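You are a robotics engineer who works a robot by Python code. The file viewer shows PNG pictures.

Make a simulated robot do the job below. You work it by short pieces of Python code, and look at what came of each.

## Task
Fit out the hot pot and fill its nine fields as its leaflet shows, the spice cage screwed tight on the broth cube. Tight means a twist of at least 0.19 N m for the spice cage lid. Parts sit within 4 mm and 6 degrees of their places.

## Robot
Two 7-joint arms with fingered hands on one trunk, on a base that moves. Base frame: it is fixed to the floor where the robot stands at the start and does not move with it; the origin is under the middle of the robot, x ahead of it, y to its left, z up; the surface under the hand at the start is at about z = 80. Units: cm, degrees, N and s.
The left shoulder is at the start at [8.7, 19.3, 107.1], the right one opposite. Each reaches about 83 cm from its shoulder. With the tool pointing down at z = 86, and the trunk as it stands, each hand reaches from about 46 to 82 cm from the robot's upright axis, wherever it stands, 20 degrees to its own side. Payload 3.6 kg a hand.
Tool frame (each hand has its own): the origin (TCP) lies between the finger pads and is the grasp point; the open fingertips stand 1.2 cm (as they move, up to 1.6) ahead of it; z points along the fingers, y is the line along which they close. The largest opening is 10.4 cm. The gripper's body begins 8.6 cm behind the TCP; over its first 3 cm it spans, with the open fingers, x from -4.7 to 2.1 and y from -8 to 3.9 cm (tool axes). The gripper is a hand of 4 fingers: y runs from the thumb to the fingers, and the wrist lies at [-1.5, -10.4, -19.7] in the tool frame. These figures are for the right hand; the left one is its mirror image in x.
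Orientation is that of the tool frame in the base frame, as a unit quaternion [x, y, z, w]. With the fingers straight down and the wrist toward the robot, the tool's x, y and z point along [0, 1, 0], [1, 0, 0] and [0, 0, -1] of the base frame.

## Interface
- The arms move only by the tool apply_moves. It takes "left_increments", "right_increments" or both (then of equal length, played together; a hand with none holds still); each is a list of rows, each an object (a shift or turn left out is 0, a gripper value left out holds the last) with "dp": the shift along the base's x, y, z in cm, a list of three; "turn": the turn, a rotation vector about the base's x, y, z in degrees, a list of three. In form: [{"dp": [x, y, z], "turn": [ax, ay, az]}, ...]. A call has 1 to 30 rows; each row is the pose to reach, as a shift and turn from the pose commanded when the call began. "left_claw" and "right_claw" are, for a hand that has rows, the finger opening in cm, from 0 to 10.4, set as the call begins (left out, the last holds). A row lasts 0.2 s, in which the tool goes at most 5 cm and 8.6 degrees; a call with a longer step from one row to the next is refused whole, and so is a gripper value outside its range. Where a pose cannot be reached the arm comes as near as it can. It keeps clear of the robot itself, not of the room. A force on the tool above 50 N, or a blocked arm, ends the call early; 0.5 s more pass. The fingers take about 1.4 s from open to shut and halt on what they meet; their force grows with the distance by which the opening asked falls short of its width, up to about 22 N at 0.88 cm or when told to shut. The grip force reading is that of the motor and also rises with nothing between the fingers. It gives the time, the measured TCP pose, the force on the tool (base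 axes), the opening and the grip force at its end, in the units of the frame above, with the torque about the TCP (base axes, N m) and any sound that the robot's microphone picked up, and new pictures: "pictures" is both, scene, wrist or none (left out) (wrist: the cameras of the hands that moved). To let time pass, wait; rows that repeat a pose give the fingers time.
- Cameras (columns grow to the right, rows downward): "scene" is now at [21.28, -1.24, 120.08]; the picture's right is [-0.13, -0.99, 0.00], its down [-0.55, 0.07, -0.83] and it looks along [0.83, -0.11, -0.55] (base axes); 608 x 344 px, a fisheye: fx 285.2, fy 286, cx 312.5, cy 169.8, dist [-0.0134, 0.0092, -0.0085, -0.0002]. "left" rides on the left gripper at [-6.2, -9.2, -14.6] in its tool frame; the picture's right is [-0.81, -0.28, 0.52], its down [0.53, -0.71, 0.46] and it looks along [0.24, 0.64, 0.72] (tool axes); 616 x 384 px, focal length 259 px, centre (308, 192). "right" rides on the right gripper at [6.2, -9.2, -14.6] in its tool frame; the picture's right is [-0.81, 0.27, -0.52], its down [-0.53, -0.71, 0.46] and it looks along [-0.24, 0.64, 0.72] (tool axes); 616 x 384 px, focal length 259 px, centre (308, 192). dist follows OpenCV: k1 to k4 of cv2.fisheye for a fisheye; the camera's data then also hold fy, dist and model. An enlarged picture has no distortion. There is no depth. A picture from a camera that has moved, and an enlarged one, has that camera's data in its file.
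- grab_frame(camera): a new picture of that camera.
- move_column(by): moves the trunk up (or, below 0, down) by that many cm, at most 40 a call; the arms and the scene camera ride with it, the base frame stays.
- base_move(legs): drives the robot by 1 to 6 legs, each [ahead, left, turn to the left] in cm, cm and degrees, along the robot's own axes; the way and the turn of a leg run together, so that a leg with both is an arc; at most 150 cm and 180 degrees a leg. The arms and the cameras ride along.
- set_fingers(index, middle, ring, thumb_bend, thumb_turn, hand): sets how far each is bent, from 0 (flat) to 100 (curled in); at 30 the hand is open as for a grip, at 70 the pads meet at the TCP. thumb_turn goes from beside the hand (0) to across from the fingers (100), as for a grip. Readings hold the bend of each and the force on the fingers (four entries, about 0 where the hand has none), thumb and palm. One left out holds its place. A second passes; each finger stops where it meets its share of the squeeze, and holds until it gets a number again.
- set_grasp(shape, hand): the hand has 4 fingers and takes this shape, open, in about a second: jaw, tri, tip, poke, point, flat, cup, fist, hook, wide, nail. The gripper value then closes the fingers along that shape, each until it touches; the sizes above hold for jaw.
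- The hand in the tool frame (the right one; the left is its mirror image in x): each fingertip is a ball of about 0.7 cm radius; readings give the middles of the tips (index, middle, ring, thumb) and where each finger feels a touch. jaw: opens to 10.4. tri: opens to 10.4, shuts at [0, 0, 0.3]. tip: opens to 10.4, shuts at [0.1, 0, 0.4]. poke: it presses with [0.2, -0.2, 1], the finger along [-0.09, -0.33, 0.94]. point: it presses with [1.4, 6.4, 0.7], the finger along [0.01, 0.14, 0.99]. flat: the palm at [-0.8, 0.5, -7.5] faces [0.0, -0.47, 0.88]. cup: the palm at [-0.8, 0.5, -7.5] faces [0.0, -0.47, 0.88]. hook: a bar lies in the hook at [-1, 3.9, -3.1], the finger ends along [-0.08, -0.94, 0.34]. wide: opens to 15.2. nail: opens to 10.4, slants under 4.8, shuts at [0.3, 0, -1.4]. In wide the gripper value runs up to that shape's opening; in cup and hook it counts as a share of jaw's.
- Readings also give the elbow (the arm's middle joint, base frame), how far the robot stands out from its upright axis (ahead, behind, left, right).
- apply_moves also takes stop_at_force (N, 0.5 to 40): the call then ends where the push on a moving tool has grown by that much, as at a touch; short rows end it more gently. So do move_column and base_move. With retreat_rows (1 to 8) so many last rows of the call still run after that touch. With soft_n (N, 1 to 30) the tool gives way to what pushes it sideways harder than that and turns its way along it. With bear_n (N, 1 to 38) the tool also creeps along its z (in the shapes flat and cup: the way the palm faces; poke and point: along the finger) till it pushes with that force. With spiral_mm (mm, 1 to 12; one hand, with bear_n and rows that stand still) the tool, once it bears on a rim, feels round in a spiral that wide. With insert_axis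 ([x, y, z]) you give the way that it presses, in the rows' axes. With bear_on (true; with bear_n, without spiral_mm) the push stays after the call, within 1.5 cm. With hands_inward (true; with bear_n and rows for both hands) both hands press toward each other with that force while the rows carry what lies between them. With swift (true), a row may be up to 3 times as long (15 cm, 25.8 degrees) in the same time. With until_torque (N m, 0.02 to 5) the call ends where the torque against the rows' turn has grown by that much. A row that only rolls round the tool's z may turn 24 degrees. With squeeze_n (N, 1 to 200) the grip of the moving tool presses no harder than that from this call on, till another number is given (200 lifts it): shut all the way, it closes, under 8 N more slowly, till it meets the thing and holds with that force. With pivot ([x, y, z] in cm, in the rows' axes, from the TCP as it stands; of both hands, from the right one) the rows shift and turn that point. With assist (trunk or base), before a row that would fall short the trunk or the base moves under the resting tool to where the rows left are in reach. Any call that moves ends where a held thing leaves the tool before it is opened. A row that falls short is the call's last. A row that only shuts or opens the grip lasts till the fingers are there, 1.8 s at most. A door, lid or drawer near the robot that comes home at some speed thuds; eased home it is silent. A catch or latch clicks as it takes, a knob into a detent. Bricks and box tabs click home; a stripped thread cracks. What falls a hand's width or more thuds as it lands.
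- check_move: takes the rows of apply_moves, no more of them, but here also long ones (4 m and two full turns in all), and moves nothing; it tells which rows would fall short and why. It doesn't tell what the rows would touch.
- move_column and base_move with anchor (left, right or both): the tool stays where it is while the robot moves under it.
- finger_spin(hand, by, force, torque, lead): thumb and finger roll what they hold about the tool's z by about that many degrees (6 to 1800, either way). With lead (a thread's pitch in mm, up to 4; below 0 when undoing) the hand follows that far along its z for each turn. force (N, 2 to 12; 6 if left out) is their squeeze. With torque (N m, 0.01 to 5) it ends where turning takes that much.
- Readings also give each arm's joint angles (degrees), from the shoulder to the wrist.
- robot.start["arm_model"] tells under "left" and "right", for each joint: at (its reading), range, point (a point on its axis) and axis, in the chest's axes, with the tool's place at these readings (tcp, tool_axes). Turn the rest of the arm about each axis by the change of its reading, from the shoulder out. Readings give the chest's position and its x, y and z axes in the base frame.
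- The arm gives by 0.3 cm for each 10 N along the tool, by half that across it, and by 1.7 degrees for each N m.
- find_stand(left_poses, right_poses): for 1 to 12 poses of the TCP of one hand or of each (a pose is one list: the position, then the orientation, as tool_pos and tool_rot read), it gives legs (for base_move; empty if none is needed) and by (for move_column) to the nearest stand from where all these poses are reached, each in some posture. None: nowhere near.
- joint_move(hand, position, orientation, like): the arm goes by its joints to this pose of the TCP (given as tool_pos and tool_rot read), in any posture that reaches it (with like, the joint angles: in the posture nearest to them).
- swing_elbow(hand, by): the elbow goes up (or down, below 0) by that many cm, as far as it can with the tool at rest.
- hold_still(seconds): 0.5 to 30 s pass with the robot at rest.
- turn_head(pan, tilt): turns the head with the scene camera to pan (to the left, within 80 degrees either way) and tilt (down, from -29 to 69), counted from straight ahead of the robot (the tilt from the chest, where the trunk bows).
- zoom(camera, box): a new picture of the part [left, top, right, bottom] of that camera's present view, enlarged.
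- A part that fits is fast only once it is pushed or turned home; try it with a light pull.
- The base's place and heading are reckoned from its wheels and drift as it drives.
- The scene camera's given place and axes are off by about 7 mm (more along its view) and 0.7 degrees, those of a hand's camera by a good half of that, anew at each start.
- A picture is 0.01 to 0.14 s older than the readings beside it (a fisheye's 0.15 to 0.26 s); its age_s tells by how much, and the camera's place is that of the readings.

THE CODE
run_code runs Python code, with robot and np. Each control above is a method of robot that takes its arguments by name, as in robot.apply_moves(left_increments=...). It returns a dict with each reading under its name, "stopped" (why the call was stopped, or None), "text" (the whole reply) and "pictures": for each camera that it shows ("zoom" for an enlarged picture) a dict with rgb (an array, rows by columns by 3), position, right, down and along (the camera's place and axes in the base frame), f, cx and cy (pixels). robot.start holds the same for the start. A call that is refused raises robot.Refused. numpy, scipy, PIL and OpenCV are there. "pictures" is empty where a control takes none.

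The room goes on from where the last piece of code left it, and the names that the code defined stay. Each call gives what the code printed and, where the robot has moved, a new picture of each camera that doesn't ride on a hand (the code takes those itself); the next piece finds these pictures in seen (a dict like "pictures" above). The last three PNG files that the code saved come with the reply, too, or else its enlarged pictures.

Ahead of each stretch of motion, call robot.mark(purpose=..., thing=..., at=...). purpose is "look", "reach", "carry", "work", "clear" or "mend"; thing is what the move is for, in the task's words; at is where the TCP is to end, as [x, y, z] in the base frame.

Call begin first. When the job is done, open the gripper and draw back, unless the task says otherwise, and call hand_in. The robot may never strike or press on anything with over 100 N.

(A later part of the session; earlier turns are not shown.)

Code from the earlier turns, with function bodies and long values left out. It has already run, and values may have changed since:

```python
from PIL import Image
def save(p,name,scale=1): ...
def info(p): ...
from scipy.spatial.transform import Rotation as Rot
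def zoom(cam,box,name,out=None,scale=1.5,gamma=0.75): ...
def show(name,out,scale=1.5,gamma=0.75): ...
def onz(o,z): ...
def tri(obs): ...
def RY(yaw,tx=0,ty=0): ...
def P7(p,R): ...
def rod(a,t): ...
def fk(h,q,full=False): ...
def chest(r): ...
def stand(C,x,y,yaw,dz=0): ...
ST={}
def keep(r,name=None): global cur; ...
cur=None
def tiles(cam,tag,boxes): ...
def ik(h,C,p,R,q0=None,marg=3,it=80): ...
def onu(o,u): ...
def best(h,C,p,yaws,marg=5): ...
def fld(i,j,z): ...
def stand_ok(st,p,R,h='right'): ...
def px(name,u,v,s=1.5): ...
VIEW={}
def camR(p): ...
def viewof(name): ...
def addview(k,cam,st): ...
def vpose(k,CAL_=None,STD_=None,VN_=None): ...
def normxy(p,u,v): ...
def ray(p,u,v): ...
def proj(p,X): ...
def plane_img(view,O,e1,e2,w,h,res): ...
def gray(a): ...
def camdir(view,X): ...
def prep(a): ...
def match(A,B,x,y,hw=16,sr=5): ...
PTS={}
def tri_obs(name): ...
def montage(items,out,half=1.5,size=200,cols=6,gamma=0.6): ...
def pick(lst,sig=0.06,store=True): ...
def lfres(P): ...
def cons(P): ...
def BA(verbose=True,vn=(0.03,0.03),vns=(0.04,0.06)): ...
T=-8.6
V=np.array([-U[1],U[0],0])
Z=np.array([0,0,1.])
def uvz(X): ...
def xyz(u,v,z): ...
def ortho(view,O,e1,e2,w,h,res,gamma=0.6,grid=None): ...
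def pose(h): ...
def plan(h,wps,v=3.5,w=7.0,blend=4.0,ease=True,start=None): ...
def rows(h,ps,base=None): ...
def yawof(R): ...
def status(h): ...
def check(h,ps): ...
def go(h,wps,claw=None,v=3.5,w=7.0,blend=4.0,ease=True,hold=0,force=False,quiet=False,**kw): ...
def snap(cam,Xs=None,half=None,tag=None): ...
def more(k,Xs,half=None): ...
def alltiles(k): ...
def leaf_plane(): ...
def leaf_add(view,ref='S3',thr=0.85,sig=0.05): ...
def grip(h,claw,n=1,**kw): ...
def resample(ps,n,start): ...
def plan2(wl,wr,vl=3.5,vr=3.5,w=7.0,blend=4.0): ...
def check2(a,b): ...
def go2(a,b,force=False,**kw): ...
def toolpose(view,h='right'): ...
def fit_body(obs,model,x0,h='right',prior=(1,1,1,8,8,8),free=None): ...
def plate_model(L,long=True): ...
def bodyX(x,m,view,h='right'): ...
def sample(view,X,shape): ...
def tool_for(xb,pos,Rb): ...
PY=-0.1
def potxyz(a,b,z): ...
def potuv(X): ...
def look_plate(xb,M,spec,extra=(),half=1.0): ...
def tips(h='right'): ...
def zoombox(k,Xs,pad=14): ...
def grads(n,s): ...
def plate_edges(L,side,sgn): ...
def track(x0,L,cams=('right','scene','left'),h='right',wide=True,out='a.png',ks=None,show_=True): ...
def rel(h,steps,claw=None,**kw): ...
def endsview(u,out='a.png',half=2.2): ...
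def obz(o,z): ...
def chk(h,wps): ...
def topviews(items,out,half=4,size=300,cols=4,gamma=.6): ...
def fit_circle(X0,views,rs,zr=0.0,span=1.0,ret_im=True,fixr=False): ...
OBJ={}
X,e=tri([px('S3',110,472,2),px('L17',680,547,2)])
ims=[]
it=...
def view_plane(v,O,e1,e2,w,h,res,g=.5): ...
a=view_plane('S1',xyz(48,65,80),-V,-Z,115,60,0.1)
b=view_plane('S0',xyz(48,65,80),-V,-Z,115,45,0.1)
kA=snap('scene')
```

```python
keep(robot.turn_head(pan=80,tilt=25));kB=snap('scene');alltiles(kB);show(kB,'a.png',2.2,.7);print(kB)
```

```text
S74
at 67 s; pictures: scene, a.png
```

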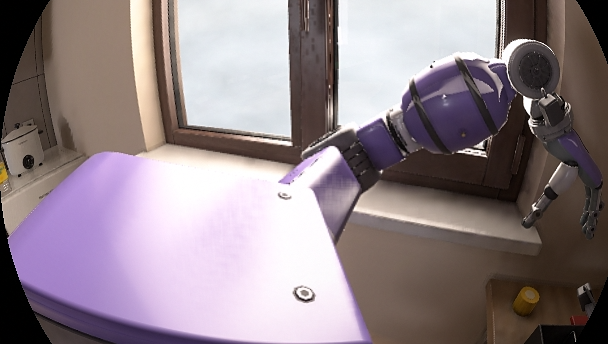

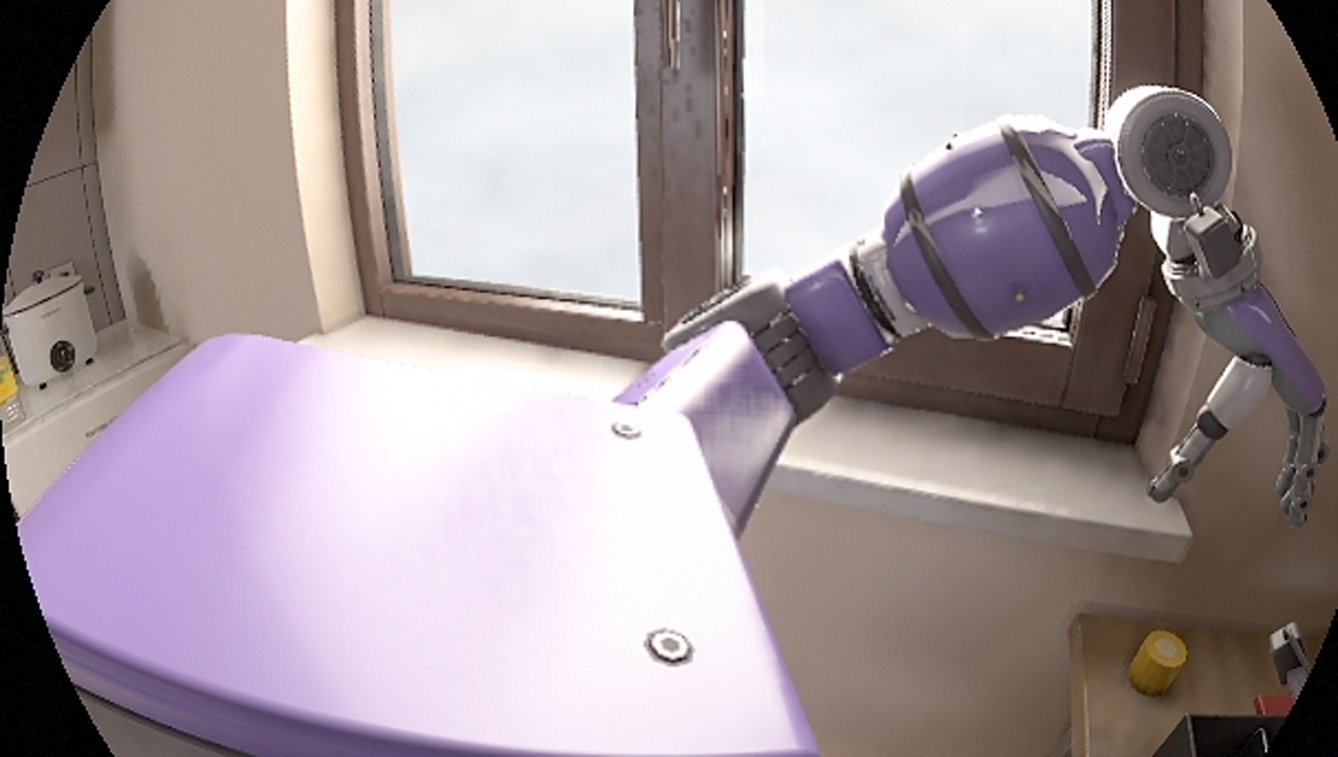

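```python
keep(robot.turn_head(pan=-33,tilt=48))
p,R=toolpose('R11')
def bp(x,y): return p+R.apply([1.7,7-x*.03,-12+y*.03])
for n,a,b in[('idx distal',(132,357),(127,379)),('idx mid',(113,278),(87,310)),('thumb joint',(304,318),(363,280))]:
    A=np.zeros((3,3));B=np.zeros(3)
    for v,q in(('S12',a),('R11',b)):
        c=vpose(v)[0];d=bp(*q)-c;d/=np.linalg.norm(d);M=np.eye(3)-np.outer(d,d);A+=M;B+=M@c
    print(n,R.inv().apply(np.linalg.solve(A,B)-p))
print(ST['R11']['right_fingertips'])
p0,r0=pose('right')
g1=xyz(60.0,-7.0,87.3);R1=RY(T+90,-3)
wp=[(p0+Z*7.5,r0),(xyz(60,12,96),RY(T+50,-3)),(g1+Z*5.5,R1),(g1+Z*3.2,R1)]
ps=plan('right',wp,v=4);print(len(ps),check('right',ps))
```

```text
idx distal [ 1.72  2.91 -1.12]
idx mid [ 1.87  3.58 -3.58]
thumb joint [ 0.84 -2.95 -1.78]
[[0.9, 1.92, 0.47], [-0.91, 1.98, 0.42], [-2.45, -0.73, -5.46], [-0.03, -2.15, 0.32]]
17 (True, 'every row is in reach\nright fingertips at the last pose, as now bent (base frame): [[57.4, -15.5, 90.1], [59.2, -15.7, 90.1], [60.6, -17.1, 97.0], [58.2, -16.9, 90.2]]')
at 69 s; pictures: scene
```

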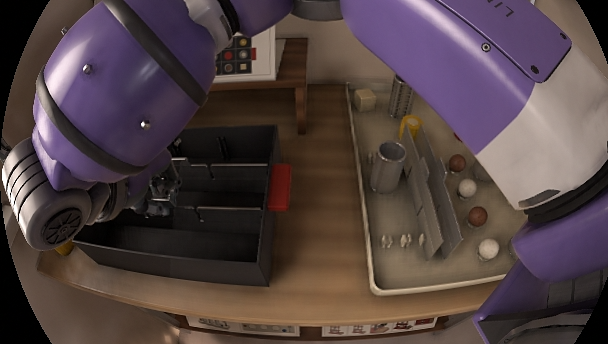

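```python
robot.mark(purpose='clear',thing='second long divider',at=list(map(float,p0+Z*7)))
grip('right',1.4)
p0,r0=pose('right')
g1=xyz(60.5,-6.95,88.2);R1=RY(T+90)
robot.mark(purpose='reach',thing='cross divider',at=list(map(float,g1)))
go('right',[(p0+Z*7.5,r0),(xyz(60,12,96),RY(T+50)),(g1+Z*5,R1),(g1+Z*2.3,R1)],v=4)
k1=snap('right',[PTS['d1tN'],PTS['d1N']]);k2=snap('scene',[PTS['d1tN'],potxyz(4,5,87),potxyz(-4,5,87),potxyz(4,-5,87),potxyz(-4,-5,87),PTS['pNR'],PTS['pNL'],PTS['pFR'],PTS['pFL']])
montage([('tab',xyz(60.87,-7.2,88.8),k1),('tab',xyz(60.87,-7.2,88.8),k2)],'b.png',half=5,size=500,cols=2)
montage([(n,PTS[n],k) for n,k in[('d1tN',k1),('d1tN',k2),('pNR',k2),('pNL',k2),('pFR',k2),('pFL',k2)]],'a.png',half=1,size=200)
```

```text
t=70.9 right uvz=[54.55 31.02 87.31] yaw-T=-2.97 ztilt(u,v)=[ 5.97 -1.25] F=[1.1, -0.2, 0.2] Tq=[-0.01, 0.0, -0.02] gap=1.47 grip=0.0 ff=[0.1, 0.0, 0.0, 0.1, 0.1, 0.1] stopped=None
   tips [[0.99, 1.42, 0.42], [-0.9, 1.37, 0.4], [-2.45, -0.69, -5.6], [0.03, -1.48, 0.3]] q [142.4, 2.9, -109.9, 107.0, 74.3, -99.7, 137.9] elbow [ 57.56   8.51 116.31] trunk [-30.4, 23.2]
   >> ['left_mean force: [0.33, 0.16, 0.08]', 'right_mean force: [0.12, -0.16, 0.22]', "right joints allow a turn about the tool's z of: [50.0, -100.0]"]
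t=75.0 right uvz=[60.32 -7.18 90.44] yaw-T=89.77 ztilt(u,v)=[-0.34 -0.03] F=[0.5, 0.1, 0.1] Tq=[0.0, 0.0, -0.03] gap=1.49 grip=0.1 ff=[0.1, 0.0, 0.0, 0.0, 0.1, 0.0] stopped=None
   tips [[0.99, 1.42, 0.42], [-0.9, 1.37, 0.4], [-2.48, -0.69, -5.4], [0.03, -1.48, 0.3]] q [143.7, 111.3, -98.3, 131.4, 113.2, -72.2, -36.6] elbow [ 43.33 -38.54 104.27] trunk [-30.4, 23.2]
   >> ["right joints allow a turn about the tool's z of: [30.0, -170.0]"]
at 75 s; pictures: scene, b.png, a.png
```

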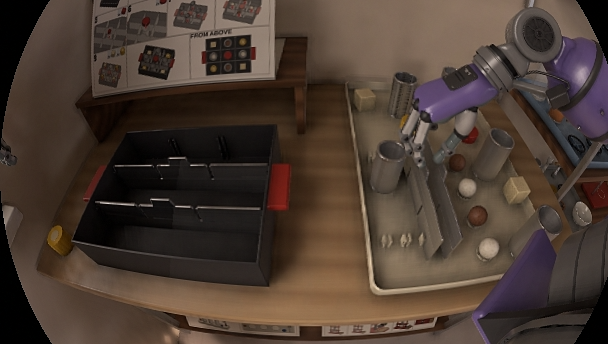

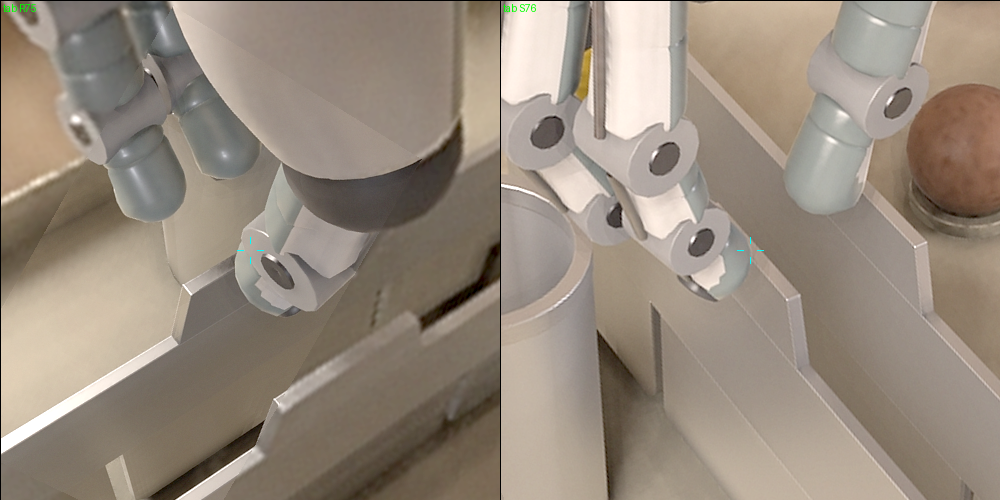

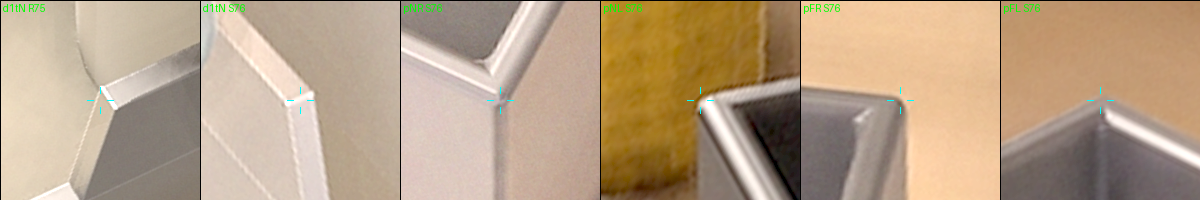

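```python
for k in VIEW:
    if k in ST and VIEW[k]['cam']=='right' and k not in('R0','R3'):
        p,R=toolpose(k);print(k,R.inv().apply(VIEW[k]['c']-p),R.inv().apply(VIEW[k]['R'][:,2]).round(4).tolist())
print([ (ST[k]['t'],ST[k]['left_tool_pos']) for k in VIEW if k in ST and VIEW[k]['cam']=='left'])
```

```text
R11 [  6.35  -9.11 -14.69] [-0.2449, 0.6447, 0.7242]
R13 [  6.26  -9.13 -14.63] [-0.2436, 0.6442, 0.725]
R15 [  6.24  -9.11 -14.6 ] [-0.2433, 0.6448, 0.7246]
R18 [  6.32  -9.15 -14.53] [-0.2435, 0.6455, 0.7239]
R21 [  6.32  -9.16 -14.52] [-0.2435, 0.6454, 0.7239]
R24 [  6.32  -9.16 -14.53] [-0.2434, 0.6455, 0.724]
R27 [  6.32  -9.16 -14.53] [-0.2434, 0.6455, 0.724]
R30 [  6.32  -9.15 -14.53] [-0.2436, 0.6453, 0.724]
R32 [  6.32  -9.15 -14.53] [-0.2436, 0.6453, 0.724]
R34 [  6.32  -9.16 -14.53] [-0.2436, 0.6453, 0.724]
R36 [  6.32  -9.15 -14.53] [-0.2436, 0.6453, 0.724]
R39 [  6.17  -9.23 -14.54] [-0.2445, 0.644, 0.7249]
R42 [  6.29  -9.37 -14.6 ] [-0.2431, 0.6446, 0.7248]
R45 [  6.28  -9.19 -14.75] [-0.2437, 0.6452, 0.7241]
R50 [  6.18  -9.13 -14.64] [-0.2434, 0.6458, 0.7236]
R52 [  6.22  -9.15 -14.63] [-0.2465, 0.6437, 0.7245]
R55 [  6.31  -9.3  -14.71] [-0.2452, 0.6444, 0.7243]
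R58 [  6.3   -9.22 -14.6 ] [-0.2425, 0.6454, 0.7243]
R61 [  6.3   -9.22 -14.6 ] [-0.2425, 0.6454, 0.7243]
R63 [  6.17  -9.16 -14.62] [-0.2442, 0.6438, 0.7252]
R66 [  6.33  -9.24 -14.79] [-0.2444, 0.6429, 0.726]
R69 [  6.25  -9.07 -14.66] [-0.2427, 0.6436, 0.7259]
R75 [  6.13  -9.08 -14.78] [-0.2452, 0.6438, 0.7249]
[(16.4, [51.28, 44.94, 102.23]), (18.0, [51.27, 44.95, 102.21]), (20.0, [51.27, 44.95, 102.21]), (21.5, [51.27, 44.95, 102.21]), (21.5, [51.27, 44.95, 102.21]), (22.8, [51.27, 44.95, 102.21]), (23.3, [51.27, 44.95, 102.21]), (23.8, [51.27, 44.95, 102.21]), (24.3, [51.27, 44.95, 102.21]), (25.8, [51.27, 44.95, 102.21]), (28.0, [51.27, 44.95, 102.21]), (30.2, [51.28, 44.95, 102.2]), (33.4, [51.25, 44.94, 102.2]), (49.4, [51.27, 44.94, 102.21]), (51.7, [51.27, 44.95, 102.2]), (55.1, [51.27, 44.97, 102.2]), (56.3, [51.27, 44.95, 102.21]), (58.0, [51.27, 44.95, 102.21]), (59.6, [51.27, 44.95, 102.21])]
at 75 s; pictures: none, as the robot has not moved
```

```python
ks_=[k for k in VIEW if k in ST and VIEW[k]['cam']=='right' and k not in('R0','R3','R21','R24','R27','R30','R32','R34','R36','R61')]
CT={'right':(np.mean([toolpose(k)[1].inv().apply(VIEW[k]['c']-toolpose(k)[0]) for k in ks_],0),Rot.concatenate([toolpose(k)[1].inv()*Rot.from_matrix(VIEW[k]['R']) for k in ks_]).mean())}
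Mx=np.diag([-1.,1,1]);CT['left']=(Mx@CT['right'][0],Rot.from_matrix(Mx@CT['right'][1].as_matrix()@Mx));print(CT['right'][0],CT['left'][1].as_matrix().T.round(3))
_pc={}
def pose_raw(h): return np.array(cur[h+'_tool_pos'],float),Rot.from_quat(cur[h+'_tool_rot'])
def pose(h):
    key=(h,cur['t'],tuple(cur[h+'_tool_pos']))
    if key not in _pc:
        p=robot.grab_frame(camera=h)['pictures'][h];R=Rot.from_matrix(camR(p))*CT[h][1].inv();_pc[key]=(np.array(p['position'])-R.apply(CT[h][0]),R)
    return _pc[key][0].copy(),_pc[key][1]
_snap=snap
TP={}
def snap(cam,Xs=None,half=None,tag=None):
    k=_snap(cam,Xs,half,tag);TP[k]={h:pose(h) for h in('left','right')};return k
_toolpose=toolpose
def toolpose(view,h='right'): return TP[view][h] if view in TP else _toolpose(view,h)
print(uvz(pose('right')[0]),uvz(pose('left')[0]),uvz(pose_raw('left')[0]))
go('right',[(g1,R1)],v=1.2,stop_at_force=4)
if not cur['stopped']: grip('right',0,n=2,squeeze_n=9)
k2=snap('scene',[PTS['d1tN'],PTS['d1N']]);k1=snap('right',[PTS['d1tN'],PTS['d1N']])
montage([('tab',xyz(60.87,-7.2,88),k1),('tab',xyz(60.87,-7.2,88),k2)],'b.png',half=5,size=500,cols=2)
```

```text
[  6.25  -9.18 -14.65] [[-0.81 -0.28  0.52]
 [ 0.53 -0.71  0.46]
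 [ 0.24  0.64  0.72]]
[60.47 -7.1  90.56] [ 43.89  52.21 102.02] [ 43.96  52.11 102.21]
t=76.3 right uvz=[60.52 -6.88 88.34] yaw-T=90.24 ztilt(u,v)=[ 0.09 -0.07] F=[-0.5, -1.2, -0.6] Tq=[0.0, -0.02, -0.01] gap=1.49 grip=0.1 ff=[0.0, 0.1, 0.0, 0.1, 0.1, 0.0] stopped=None
   tips [[0.99, 1.42, 0.42], [-0.9, 1.37, 0.4], [-2.48, -0.69, -5.4], [0.03, -1.48, 0.3]] q [143.9, 112.0, -103.2, 132.0, 110.2, -69.1, -38.7] elbow [ 42.92 -38.53 103.69] trunk [-30.4, 23.2]
   >> ["right joints allow a turn about the tool's z of: [30.0, -180.0]"]
t=77.6 right uvz=[60.54 -6.88 88.31] yaw-T=90.16 ztilt(u,v)=[ 0.09 -0.03] F=[0.8, -0.6, -0.4] Tq=[0.03, 0.01, 0.0] gap=0.0 grip=9.2 ff=[5.7, 3.1, 0.0, 0.0, 8.8, 0.0] stopped=None
   tips [[0.98, 0.5, 0.49], [-0.81, 0.51, 0.21], [-2.55, -0.66, -5.91], [0.02, -0.85, 0.24]] q [143.9, 112.0, -103.3, 132.0, 110.2, -69.0, -38.6] elbow [ 42.92 -38.53 103.69] trunk [-30.4, 23.2]
   >> ['left_mean force: [-0.04, 0.08, 0.0]', 'right_mean force: [-0.03, -0.11, -0.12]', 'right_touch: [[0.97, -0.1, 0.47], [-0.84, 0.02, 0.28], -, [-0.06, -0.31, 0.24]]', "right joints allow a turn about the tool's z of: [30.0, -180.0]"]
at 78 s; pictures: scene, b.png
```

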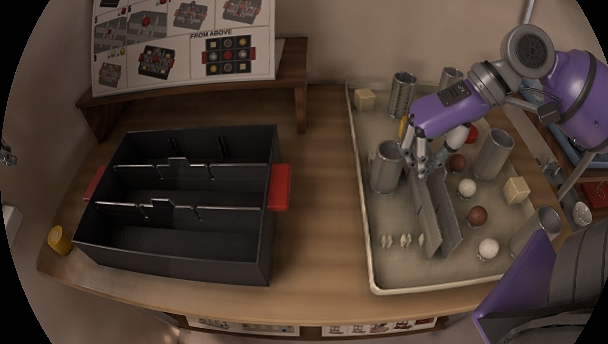

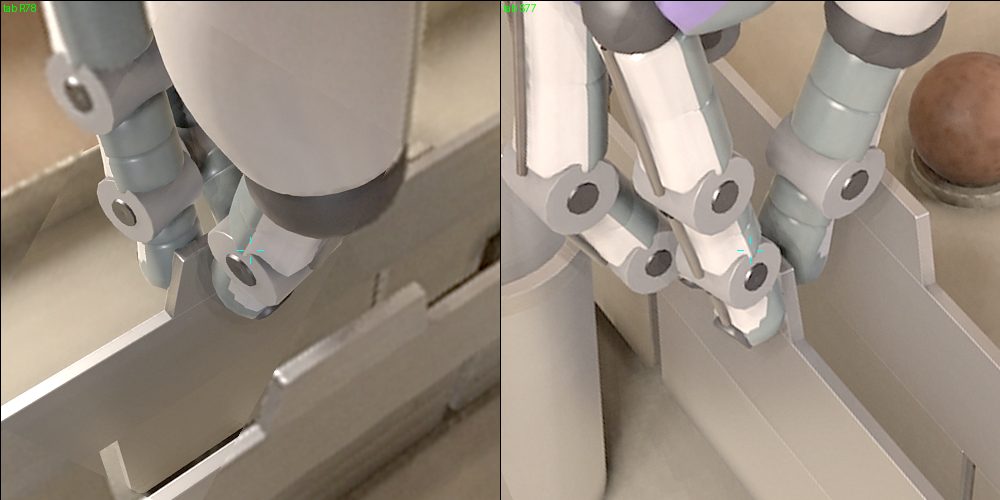

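```python
robot.mark(purpose='carry',thing='cross divider',at=list(map(float,potxyz(0,5,88.3))))
p0,r0=pose('right');xg=np.array([-0.34,-0.25,1.1,5,1.5,0])
hov=tool_for(xg,potxyz(0,5,95.8),RY(T+PY+90))
ps=plan('right',[(p0+Z*10.3,r0),(hov[0]+Z*1.3-V*8,hov[1]),hov],v=3.2);ps=[(p0+Z*.5,r0)]+ps+[ps[-1]]*3
ok,t=check('right',ps+[(hov[0]-Z*8.6,hov[1])]);print(len(ps),t[:200])
if ok:
    keep(robot.apply_moves(right_increments=rows('right',ps)));status('right')
    xb=track(xg,23.7)
```

```text
23 every row is in reach
right fingertips at the last pose, as now bent (base frame): [[61.8, 27.6, 87.7], [63.6, 27.3, 87.9], [64.9, 25.4, 94.0], [62.6, 26.2, 87.8]]
t=82.3 right uvz=[58.03 35.98 96.63] yaw-T=89.80 ztilt(u,v)=[1.67 5.05] F=[0.0, 0.5, -2.8] Tq=[0.01, 0.01, 0.0] gap=0.0 grip=8.7 ff=[5.4, 4.0, 0.0, 0.0, 9.5, 0.0] stopped=None
   tips [[0.87, 0.27, 0.36], [-0.73, 0.62, 0.47], [-2.5, -0.41, -6.62], [0.05, -0.91, 0.31]] q [138.0, 29.7, -93.2, 101.6, 88.0, -51.4, 19.7] elbow [ 63.62  -4.68 114.28] trunk [-30.4, 23.2]
   >> ['left_mean force: [0.13, -0.1, 0.5]', 'right_mean force: [0.02, -0.03, -1.18]', 'right_touch: [[0.9, -0.12, 0.35], [-0.89, 0.07, 0.35], -, [0.12, -0.35, 0.39]]', "right joints allow a turn about the tool's z of: [170.0, -110.0]"]
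t 82.3 x [-0.32 -0.15  1.31  1.88  0.9  -6.18] scores [-270, -269, -268, -268, -262, -261] | bottoms [-11.72   4.13  88.49] [11.85  6.6  88.98] top [-0.03  5.   95.33]
at 82 s; pictures: scene, a.png
```

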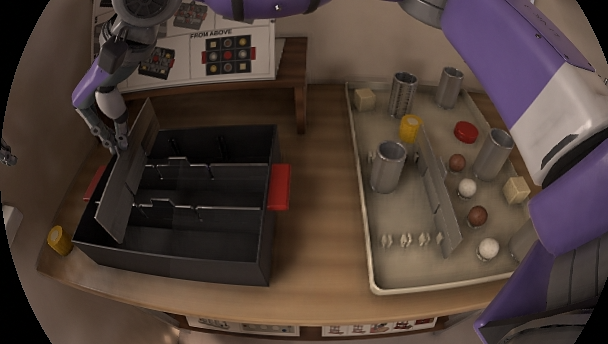

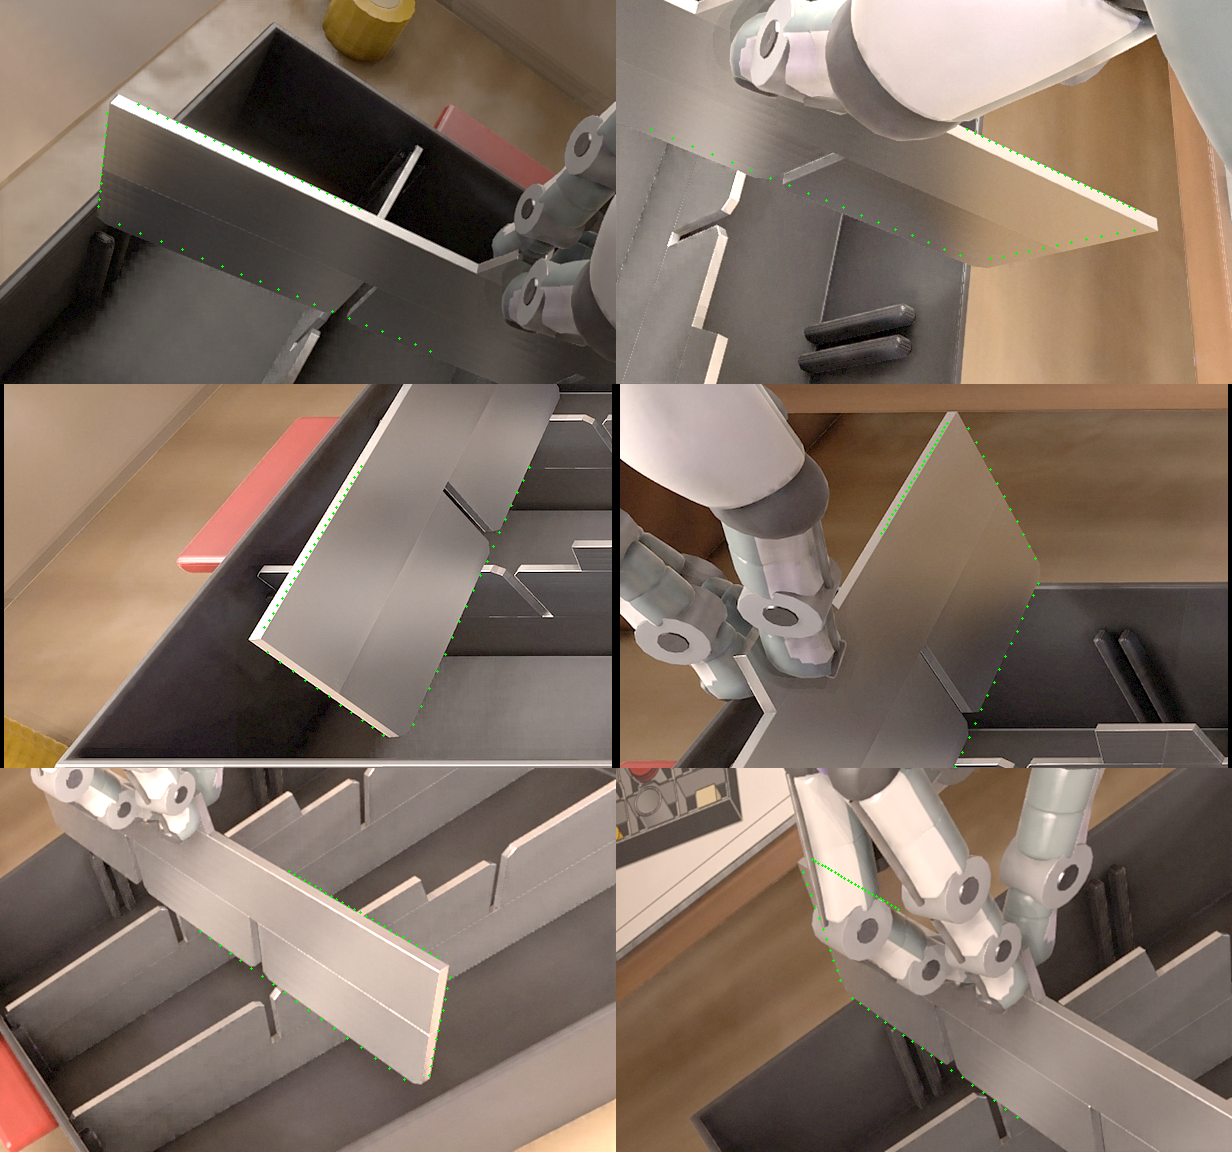

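```python
go('right',[tool_for(xb,potxyz(0,5,95.1),RY(T+PY+90))],v=1.0,w=1.5,hold=3)
x1=track(xb,23.7,wide=True)
```

```text
t=84.4 right uvz=[58.07 36.08 96.57] yaw-T=84.10 ztilt(u,v)=[1.03 1.73] F=[1.0, -0.1, -1.5] Tq=[0.01, -0.04, 0.01] gap=0.0 grip=9.4 ff=[5.9, 4.4, 0.0, 0.0, 10.4, 0.0] stopped=None
   tips [[1.06, 0.4, 0.52], [-0.73, 0.62, 0.47], [-2.5, -0.41, -6.62], [0.09, -0.78, 0.35]] q [139.7, 27.5, -94.2, 100.4, 86.9, -55.2, 26.8] elbow [ 62.96  -3.34 115.2 ] trunk [-30.4, 23.2]
   >> ['left_mean force: [-0.02, -0.05, -0.17]', 'right_mean force: [0.23, -0.29, -1.47]', 'right_touch: [[0.94, -0.16, 0.41], [-0.83, 0.14, 0.3], -, [0.19, -0.3, 0.38]]', "right joints allow a turn about the tool's z of: [160.0, -110.0]"]
t 84.4 x [-0.32 -0.15  1.17  3.17  0.56 -5.46] scores [-348, -348, -348, -348, -348, -348] | bottoms [-11.84   4.91  88.74] [11.86  4.76 88.87] top [-0.02  4.99 95.4 ]
at 84 s; pictures: scene, a.png
```

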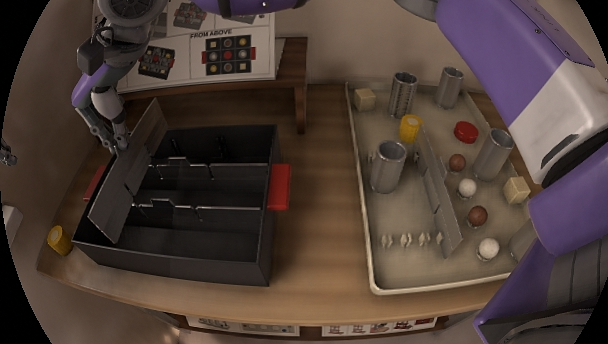

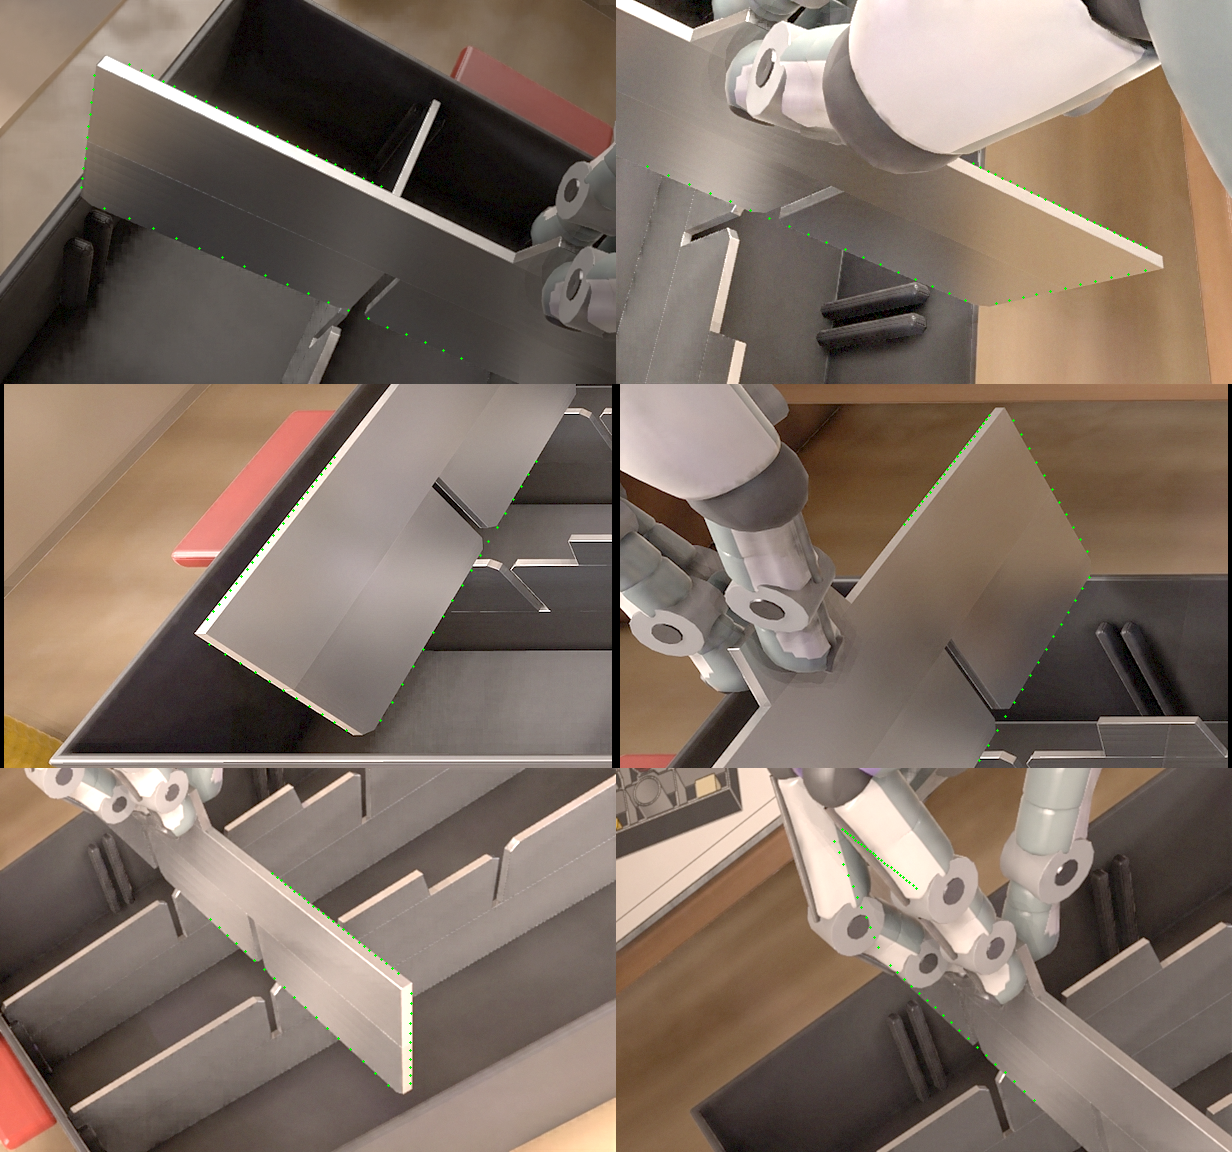

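```python
rel('right',[(0,0,-.15,.35,1.1)]+[(0,0,-.15-.3*i,.35,1.1) for i in range(1,8)],stop_at_force=2.5)
x1=track(x1,23.7,wide=True)
```

```text
t=86.4 right uvz=[58.05 36.06 94.37] yaw-T=84.04 ztilt(u,v)=[1.03 2.71] F=[-0.4, 0.5, -1.6] Tq=[-0.01, 0.01, -0.02] gap=0.0 grip=8.5 ff=[5.9, 4.4, 0.0, 0.0, 10.2, 0.1] stopped=None
   tips [[1.06, 0.4, 0.52], [-0.73, 0.62, 0.47], [-2.5, -0.41, -6.62], [0.09, -0.78, 0.35]] q [138.1, 28.3, -96.6, 102.2, 83.4, -51.6, 28.9] elbow [ 63.55  -3.65 113.93] trunk [-30.4, 23.2]
   >> ['right_touch: [[0.93, -0.1, 0.38], [-0.9, 0.02, 0.27], -, [0.08, -0.25, 0.41]]', "right joints allow a turn about the tool's z of: [160.0, -110.0]"]
t 86.4 x [-0.36 -0.15  1.21  3.32  0.65 -5.52] scores [-293, -293, -293, -293, -292, -258] | bottoms [-11.84   4.99  86.51] [11.86  4.85 86.59] top [-0.01  4.99 93.15]
at 86 s; pictures: scene, a.png
```

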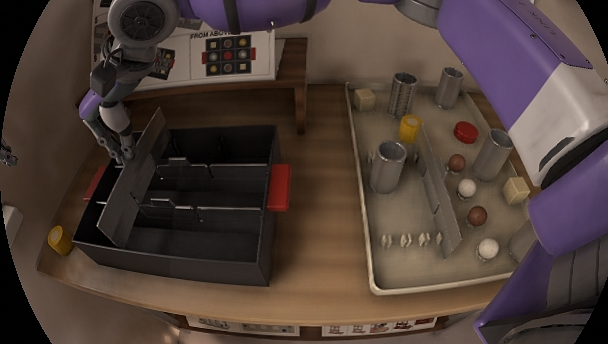

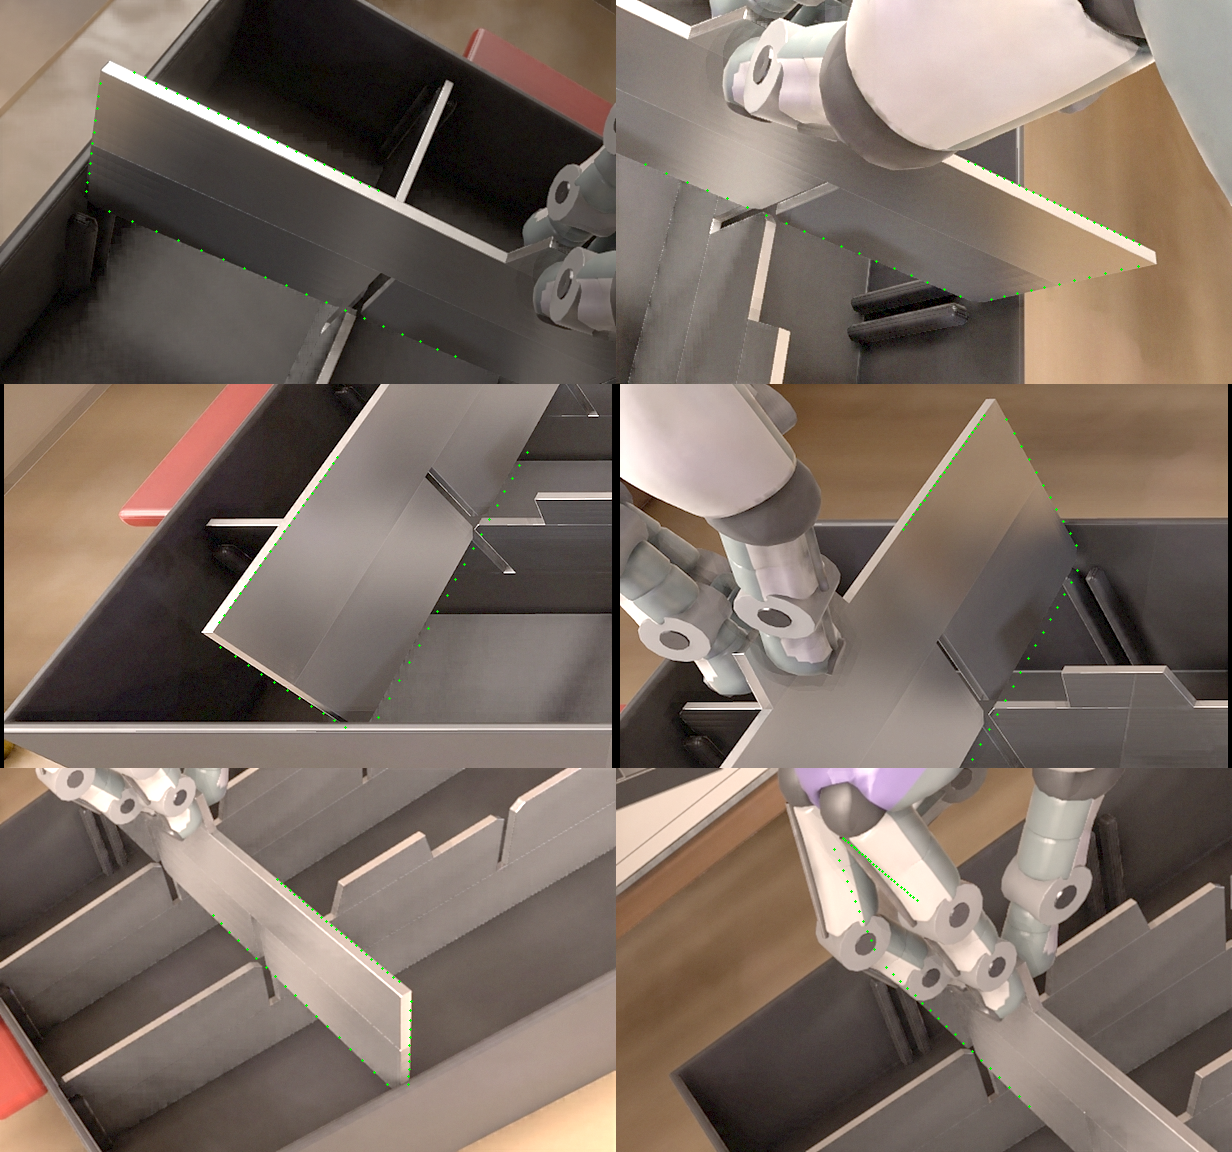

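```python
rel('right',[(0,.05,-.3*i,.3) for i in range(1,7)],stop_at_force=2.5)
def endsview2(v,out='a.png',half=2.2):
    it=[]
    for c,ends in(('right',(-1,1)),('scene',(1,))):
        k=snap(c);Xs=[potxyz(11.8*s,v,85.5) for s in ends];more(k,Xs,0.7);it+=[('end',X,k) for X in Xs]
    montage(it,out,half=half,size=400,cols=3)
endsview2(5)
```

```text
t=88.1 right uvz=[58.23 36.13 92.48] yaw-T=84.61 ztilt(u,v)=[0.95 2.8 ] F=[-0.4, -0.2, -1.2] Tq=[0.03, -0.01, 0.01] gap=0.0 grip=8.9 ff=[5.8, 4.4, 0.1, 0.0, 10.3, 0.1] stopped=None
   tips [[1.06, 0.4, 0.52], [-0.73, 0.62, 0.47], [-2.5, -0.41, -6.62], [0.09, -0.78, 0.35]] q [136.0, 28.4, -97.3, 102.4, 81.2, -50.2, 29.0] elbow [ 63.6   -3.81 113.12] trunk [-30.4, 23.2]
   >> ['right_touch: [[0.89, -0.05, 0.38], [-0.88, 0.09, 0.34], -, [0.12, -0.28, 0.41]]', "right joints allow a turn about the tool's z of: [160.0, -110.0]"]
at 88 s; pictures: scene, a.png
```

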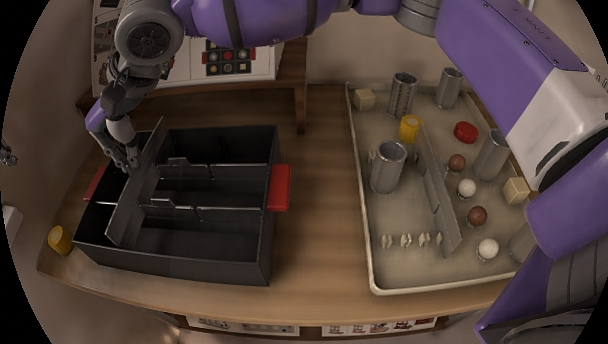

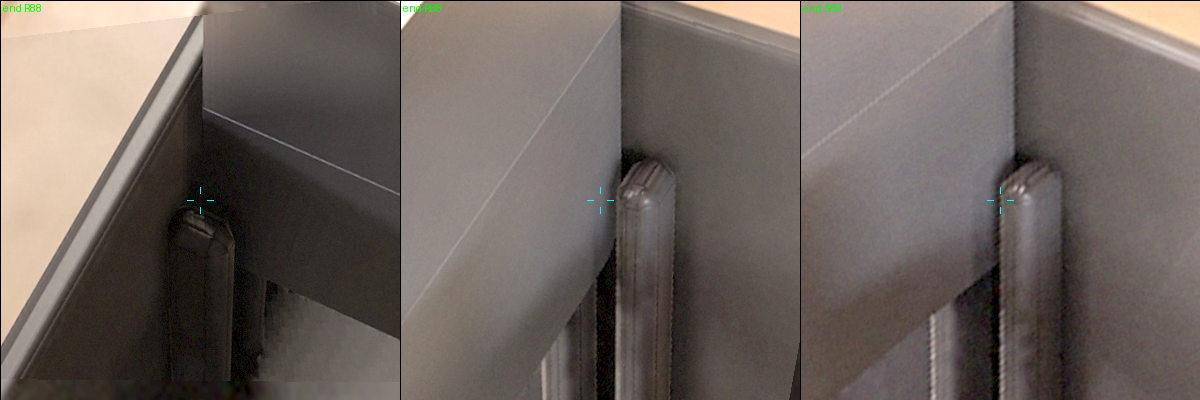

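```python
rel('right',[(0,0,-z) for z in (.4,.8,1.2,1.6,2,2.5,3,3.4,3.7,3.9,4.1,4.3,4.5,4.7,4.9)],stop_at_force=4)
x2=track(x1,23.7,wide=False)
```

```text
t=91.4 right uvz=[58.01 36.16 88.33] yaw-T=84.57 ztilt(u,v)=[0.94 2.81] F=[0.4, 0.0, 0.8] Tq=[0.02, -0.01, 0.0] gap=0.0 grip=9.1 ff=[6.1, 4.7, 0.1, 0.0, 10.8, 0.0] stopped=stopped in row 14 (right hand): the force on the tool changed by as much as was asked; the commanded pose now lies on the row's line, as far along as the tool got
   tips [[1.06, 0.4, 0.52], [-0.81, 0.6, 0.33], [-2.5, -0.41, -6.62], [0.09, -0.78, 0.35]] q [132.3, 28.2, -100.1, 103.0, 75.3, -46.8, 31.6] elbow [ 63.95  -3.54 110.95] trunk [-30.4, 23.2]
   >> ['right_touch: [[0.85, -0.1, 0.43], [-0.83, 0.08, 0.36], -, [0.19, -0.28, 0.47]]', "right joints allow a turn about the tool's z of: [170.0, -120.0]", "stopped in row 14 (right hand): the force on the tool changed by as much as was asked; the commanded pose now lies on the row's line, as far along as the tool got"]
t 91.4 x [-0.38 -0.19  1.09  3.44  0.52 -4.9 ] scores [-237] | bottoms [-11.85   5.07  80.59] [11.85  4.88 80.69] top [-0.03  5.05 87.24]
at 91 s; pictures: scene, a.png
```

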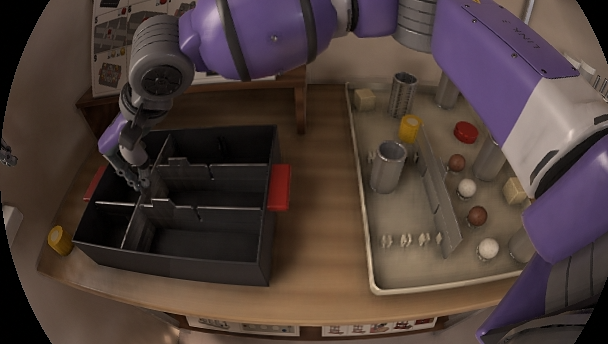

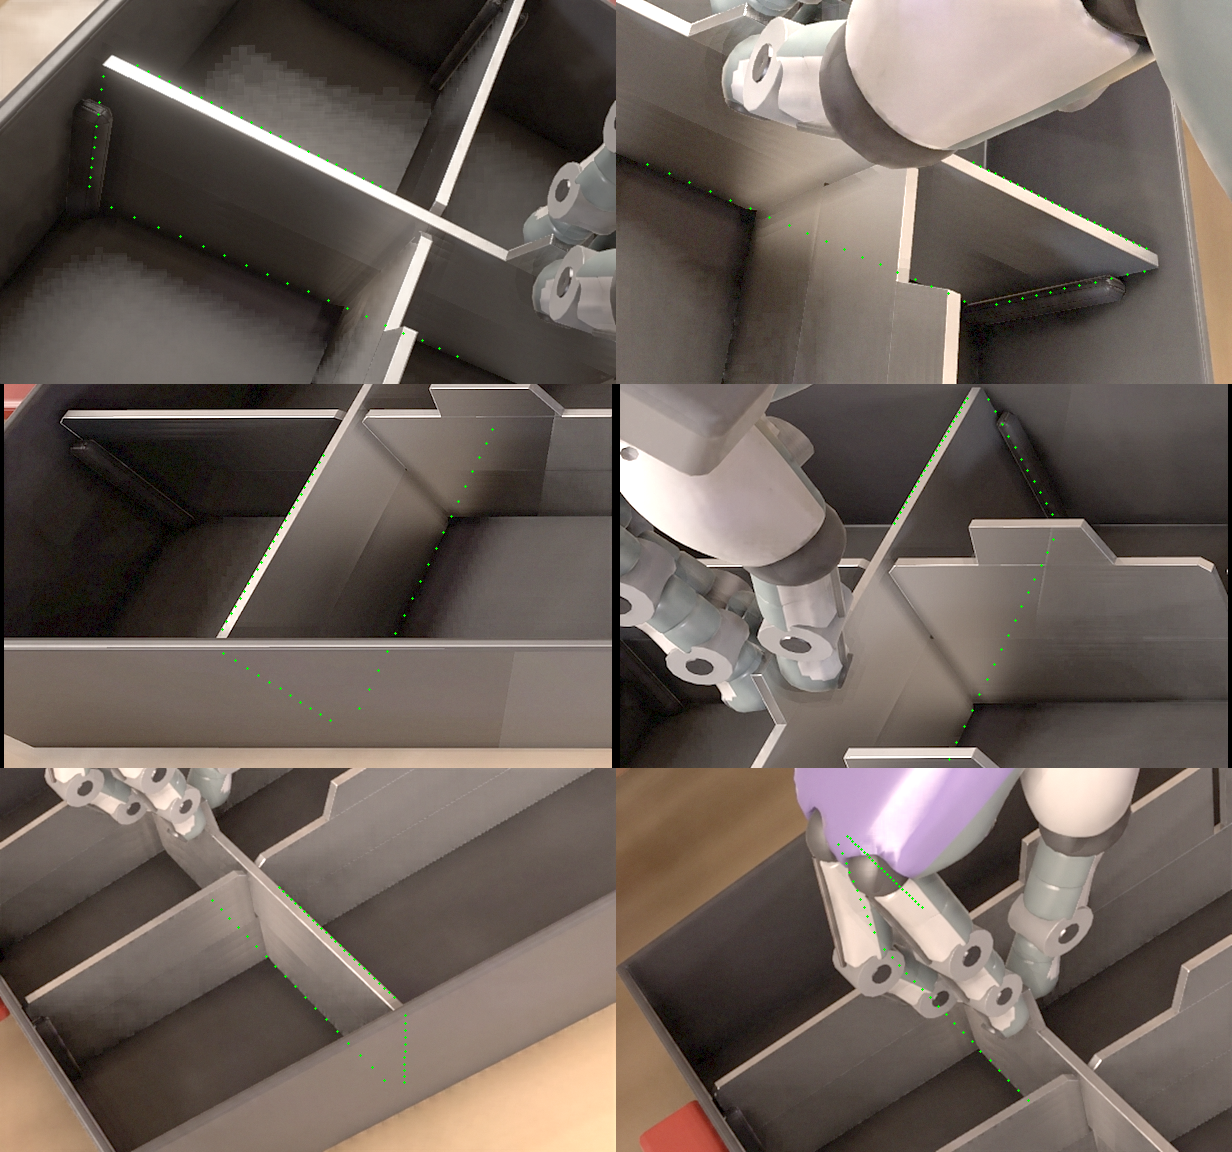

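```python
p0,r0=pose('right')
robot.mark(purpose='clear',thing='cross divider',at=list(map(float,p0+Z*5)))
grip('right',1.7)
g2=xyz(60.87,-9.97,88.0);R1=RY(T+90)
robot.mark(purpose='reach',thing='second cross divider',at=list(map(float,g2)))
go('right',[(p0+Z*5.5,r0),(g2+Z*5.5,R1),(g2+Z*2.6,R1)],v=4)
k1=snap('right',[PTS['d2tN'] if 'd2tN' in PTS else xyz(59.27,-10.19,88.85)])
montage([('tab',xyz(59.27,-10.19,88.82),k1)],'b.png',half=2,size=400,cols=1);print(uvz(pose('right')[0]))
```

```text
t=92.7 right uvz=[58.01 36.16 88.32] yaw-T=84.54 ztilt(u,v)=[0.93 2.81] F=[1.3, 0.8, -0.4] Tq=[0.0, 0.02, 0.02] gap=1.69 grip=0.0 ff=[0.0, 0.0, 0.0, 0.0, 0.0, 0.1] stopped=None
   tips [[0.9, 1.68, 0.37], [-0.92, 1.54, 0.44], [-2.55, -0.65, -5.71], [0.1, -1.6, 0.34]] q [132.3, 28.2, -100.1, 103.0, 75.3, -46.8, 31.6] elbow [ 63.95  -3.54 110.95] trunk [-30.4, 23.2]
   >> ['left_mean force: [0.02, -0.03, -0.12]', 'right_mean force: [0.11, -0.14, 0.34]', "right joints allow a turn about the tool's z of: [170.0, -120.0]"]
t=96.1 right uvz=[ 61.05 -10.01  90.67] yaw-T=90.04 ztilt(u,v)=[0.06 0.3 ] F=[0.7, 0.5, -0.3] Tq=[-0.03, 0.02, 0.01] gap=1.75 grip=0.1 ff=[0.0, 0.0, 0.1, 0.1, 0.1, 0.0] stopped=None
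   tips [[0.9, 1.68, 0.37], [-0.92, 1.54, 0.44], [-2.48, -0.66, -5.59], [0.1, -1.6, 0.34]] q [141.5, 114.7, -95.7, 128.2, 115.7, -74.7, -43.3] elbow [ 41.29 -39.02 104.12] trunk [-30.4, 23.2]
   >> ["right joints allow a turn about the tool's z of: [40.0, -150.0]"]
[ 61.05 -10.01  90.67]
at 96 s; pictures: scene, b.png
```

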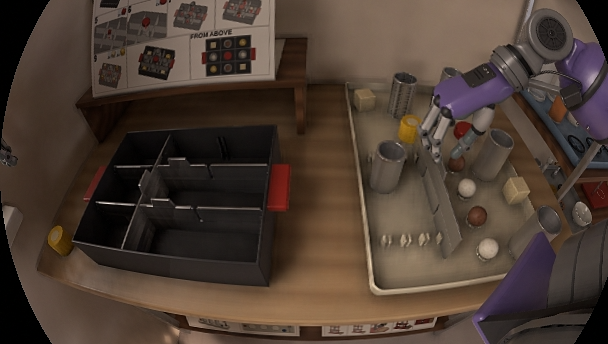

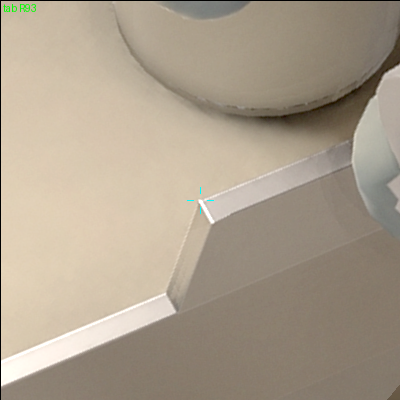

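```python
go('right',[(g2-V*.05,R1)],v=1.4,stop_at_force=4,quiet=True)
assert not cur['stopped']
grip('right',0,n=2,squeeze_n=9)
robot.mark(purpose='carry',thing='second cross divider',at=list(map(float,potxyz(0,-5,88.1))))
p0,r0=pose('right');xg=np.array([0,-0.18,p0[2]-87.2,3.2,0.6,-3])
hov=tool_for(xg,potxyz(0,-5,95.7),RY(T+PY+90))
ps=plan('right',[(p0+Z*10.3,r0),(hov[0]+Z*1.3-V*7,hov[1]),hov],v=3.0);ps=[(p0+Z*.5,r0)]+ps+[ps[-1]]*3
ok,t=check('right',ps+[(hov[0]-Z*8.6,hov[1])]);print(len(ps),t[:200])
if ok:
    keep(robot.apply_moves(right_increments=rows('right',ps)));status('right')
    xb=track(xg,23.7)
```

```text
t=99.5 right uvz=[ 60.84 -10.02  87.93] yaw-T=90.00 ztilt(u,v)=[ 0.06 -0.29] F=[0.3, 0.5, 0.4] Tq=[-0.01, 0.02, 0.02] gap=0.17 grip=9.2 ff=[3.8, 3.3, 0.0, 0.0, 7.0, 0.0] stopped=None
   tips [[0.82, 0.51, 0.43], [-0.75, 0.53, 0.31], [-2.47, -0.63, -6.29], [0.02, -0.95, 0.2]] q [141.3, 115.8, -100.9, 129.1, 112.5, -71.5, -45.2] elbow [ 40.83 -39.2  103.69] trunk [-30.4, 23.2]
   >> ['left_mean force: [0.05, -0.18, 0.02]', 'right_mean force: [-0.07, 0.12, 0.14]', 'right_touch: [[0.78, 0.0, 0.34], [-0.75, 0.03, 0.37], -, [0.0, -0.32, 0.21]]', "right joints allow a turn about the tool's z of: [40.0, -170.0]"]
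21 every row is in reach
right fingertips at the last pose, as now bent (base frame): [[60.9, 17.8, 87.5], [62.5, 17.5, 87.6], [63.8, 15.6, 94.2], [61.4, 16.2, 87.6]]
t=103.9 right uvz=[58.35 26.24 96.51] yaw-T=87.01 ztilt(u,v)=[0.44 3.15] F=[0.1, -0.6, -1.8] Tq=[-0.02, 0.01, -0.01] gap=0.28 grip=9.2 ff=[3.4, 3.5, 0.0, 0.0, 6.9, 0.0] stopped=None
   tips [[0.88, 0.44, 0.44], [-1.01, 0.48, 0.31], [-2.51, -0.39, -6.63], [-0.06, -0.88, 0.1]] q [139.6, 46.8, -92.1, 117.9, 89.5, -55.2, 21.7] elbow [ 63.74 -13.89 113.62] trunk [-30.4, 23.2]
   >> ['left_mean force: [0.24, -0.22, 0.25]', 'right_mean force: [0.0, 0.24, -1.24]', 'right_touch: [[0.81, -0.12, 0.24], [-1.02, -0.01, 0.11], -, [-0.05, -0.37, 0.21]]', "right joints allow a turn about the tool's z of: [180.0, -180.0]"]
t 103.9 x [-0.05 -0.27  0.86  4.44 -0.39 -0.87] scores [-298, -296, -296, -296, -296, -296] | bottoms [-11.78  -4.65  88.9 ] [11.91 -5.5  89.18] top [-0.01 -4.93 95.63]
at 104 s; pictures: scene, a.png
```

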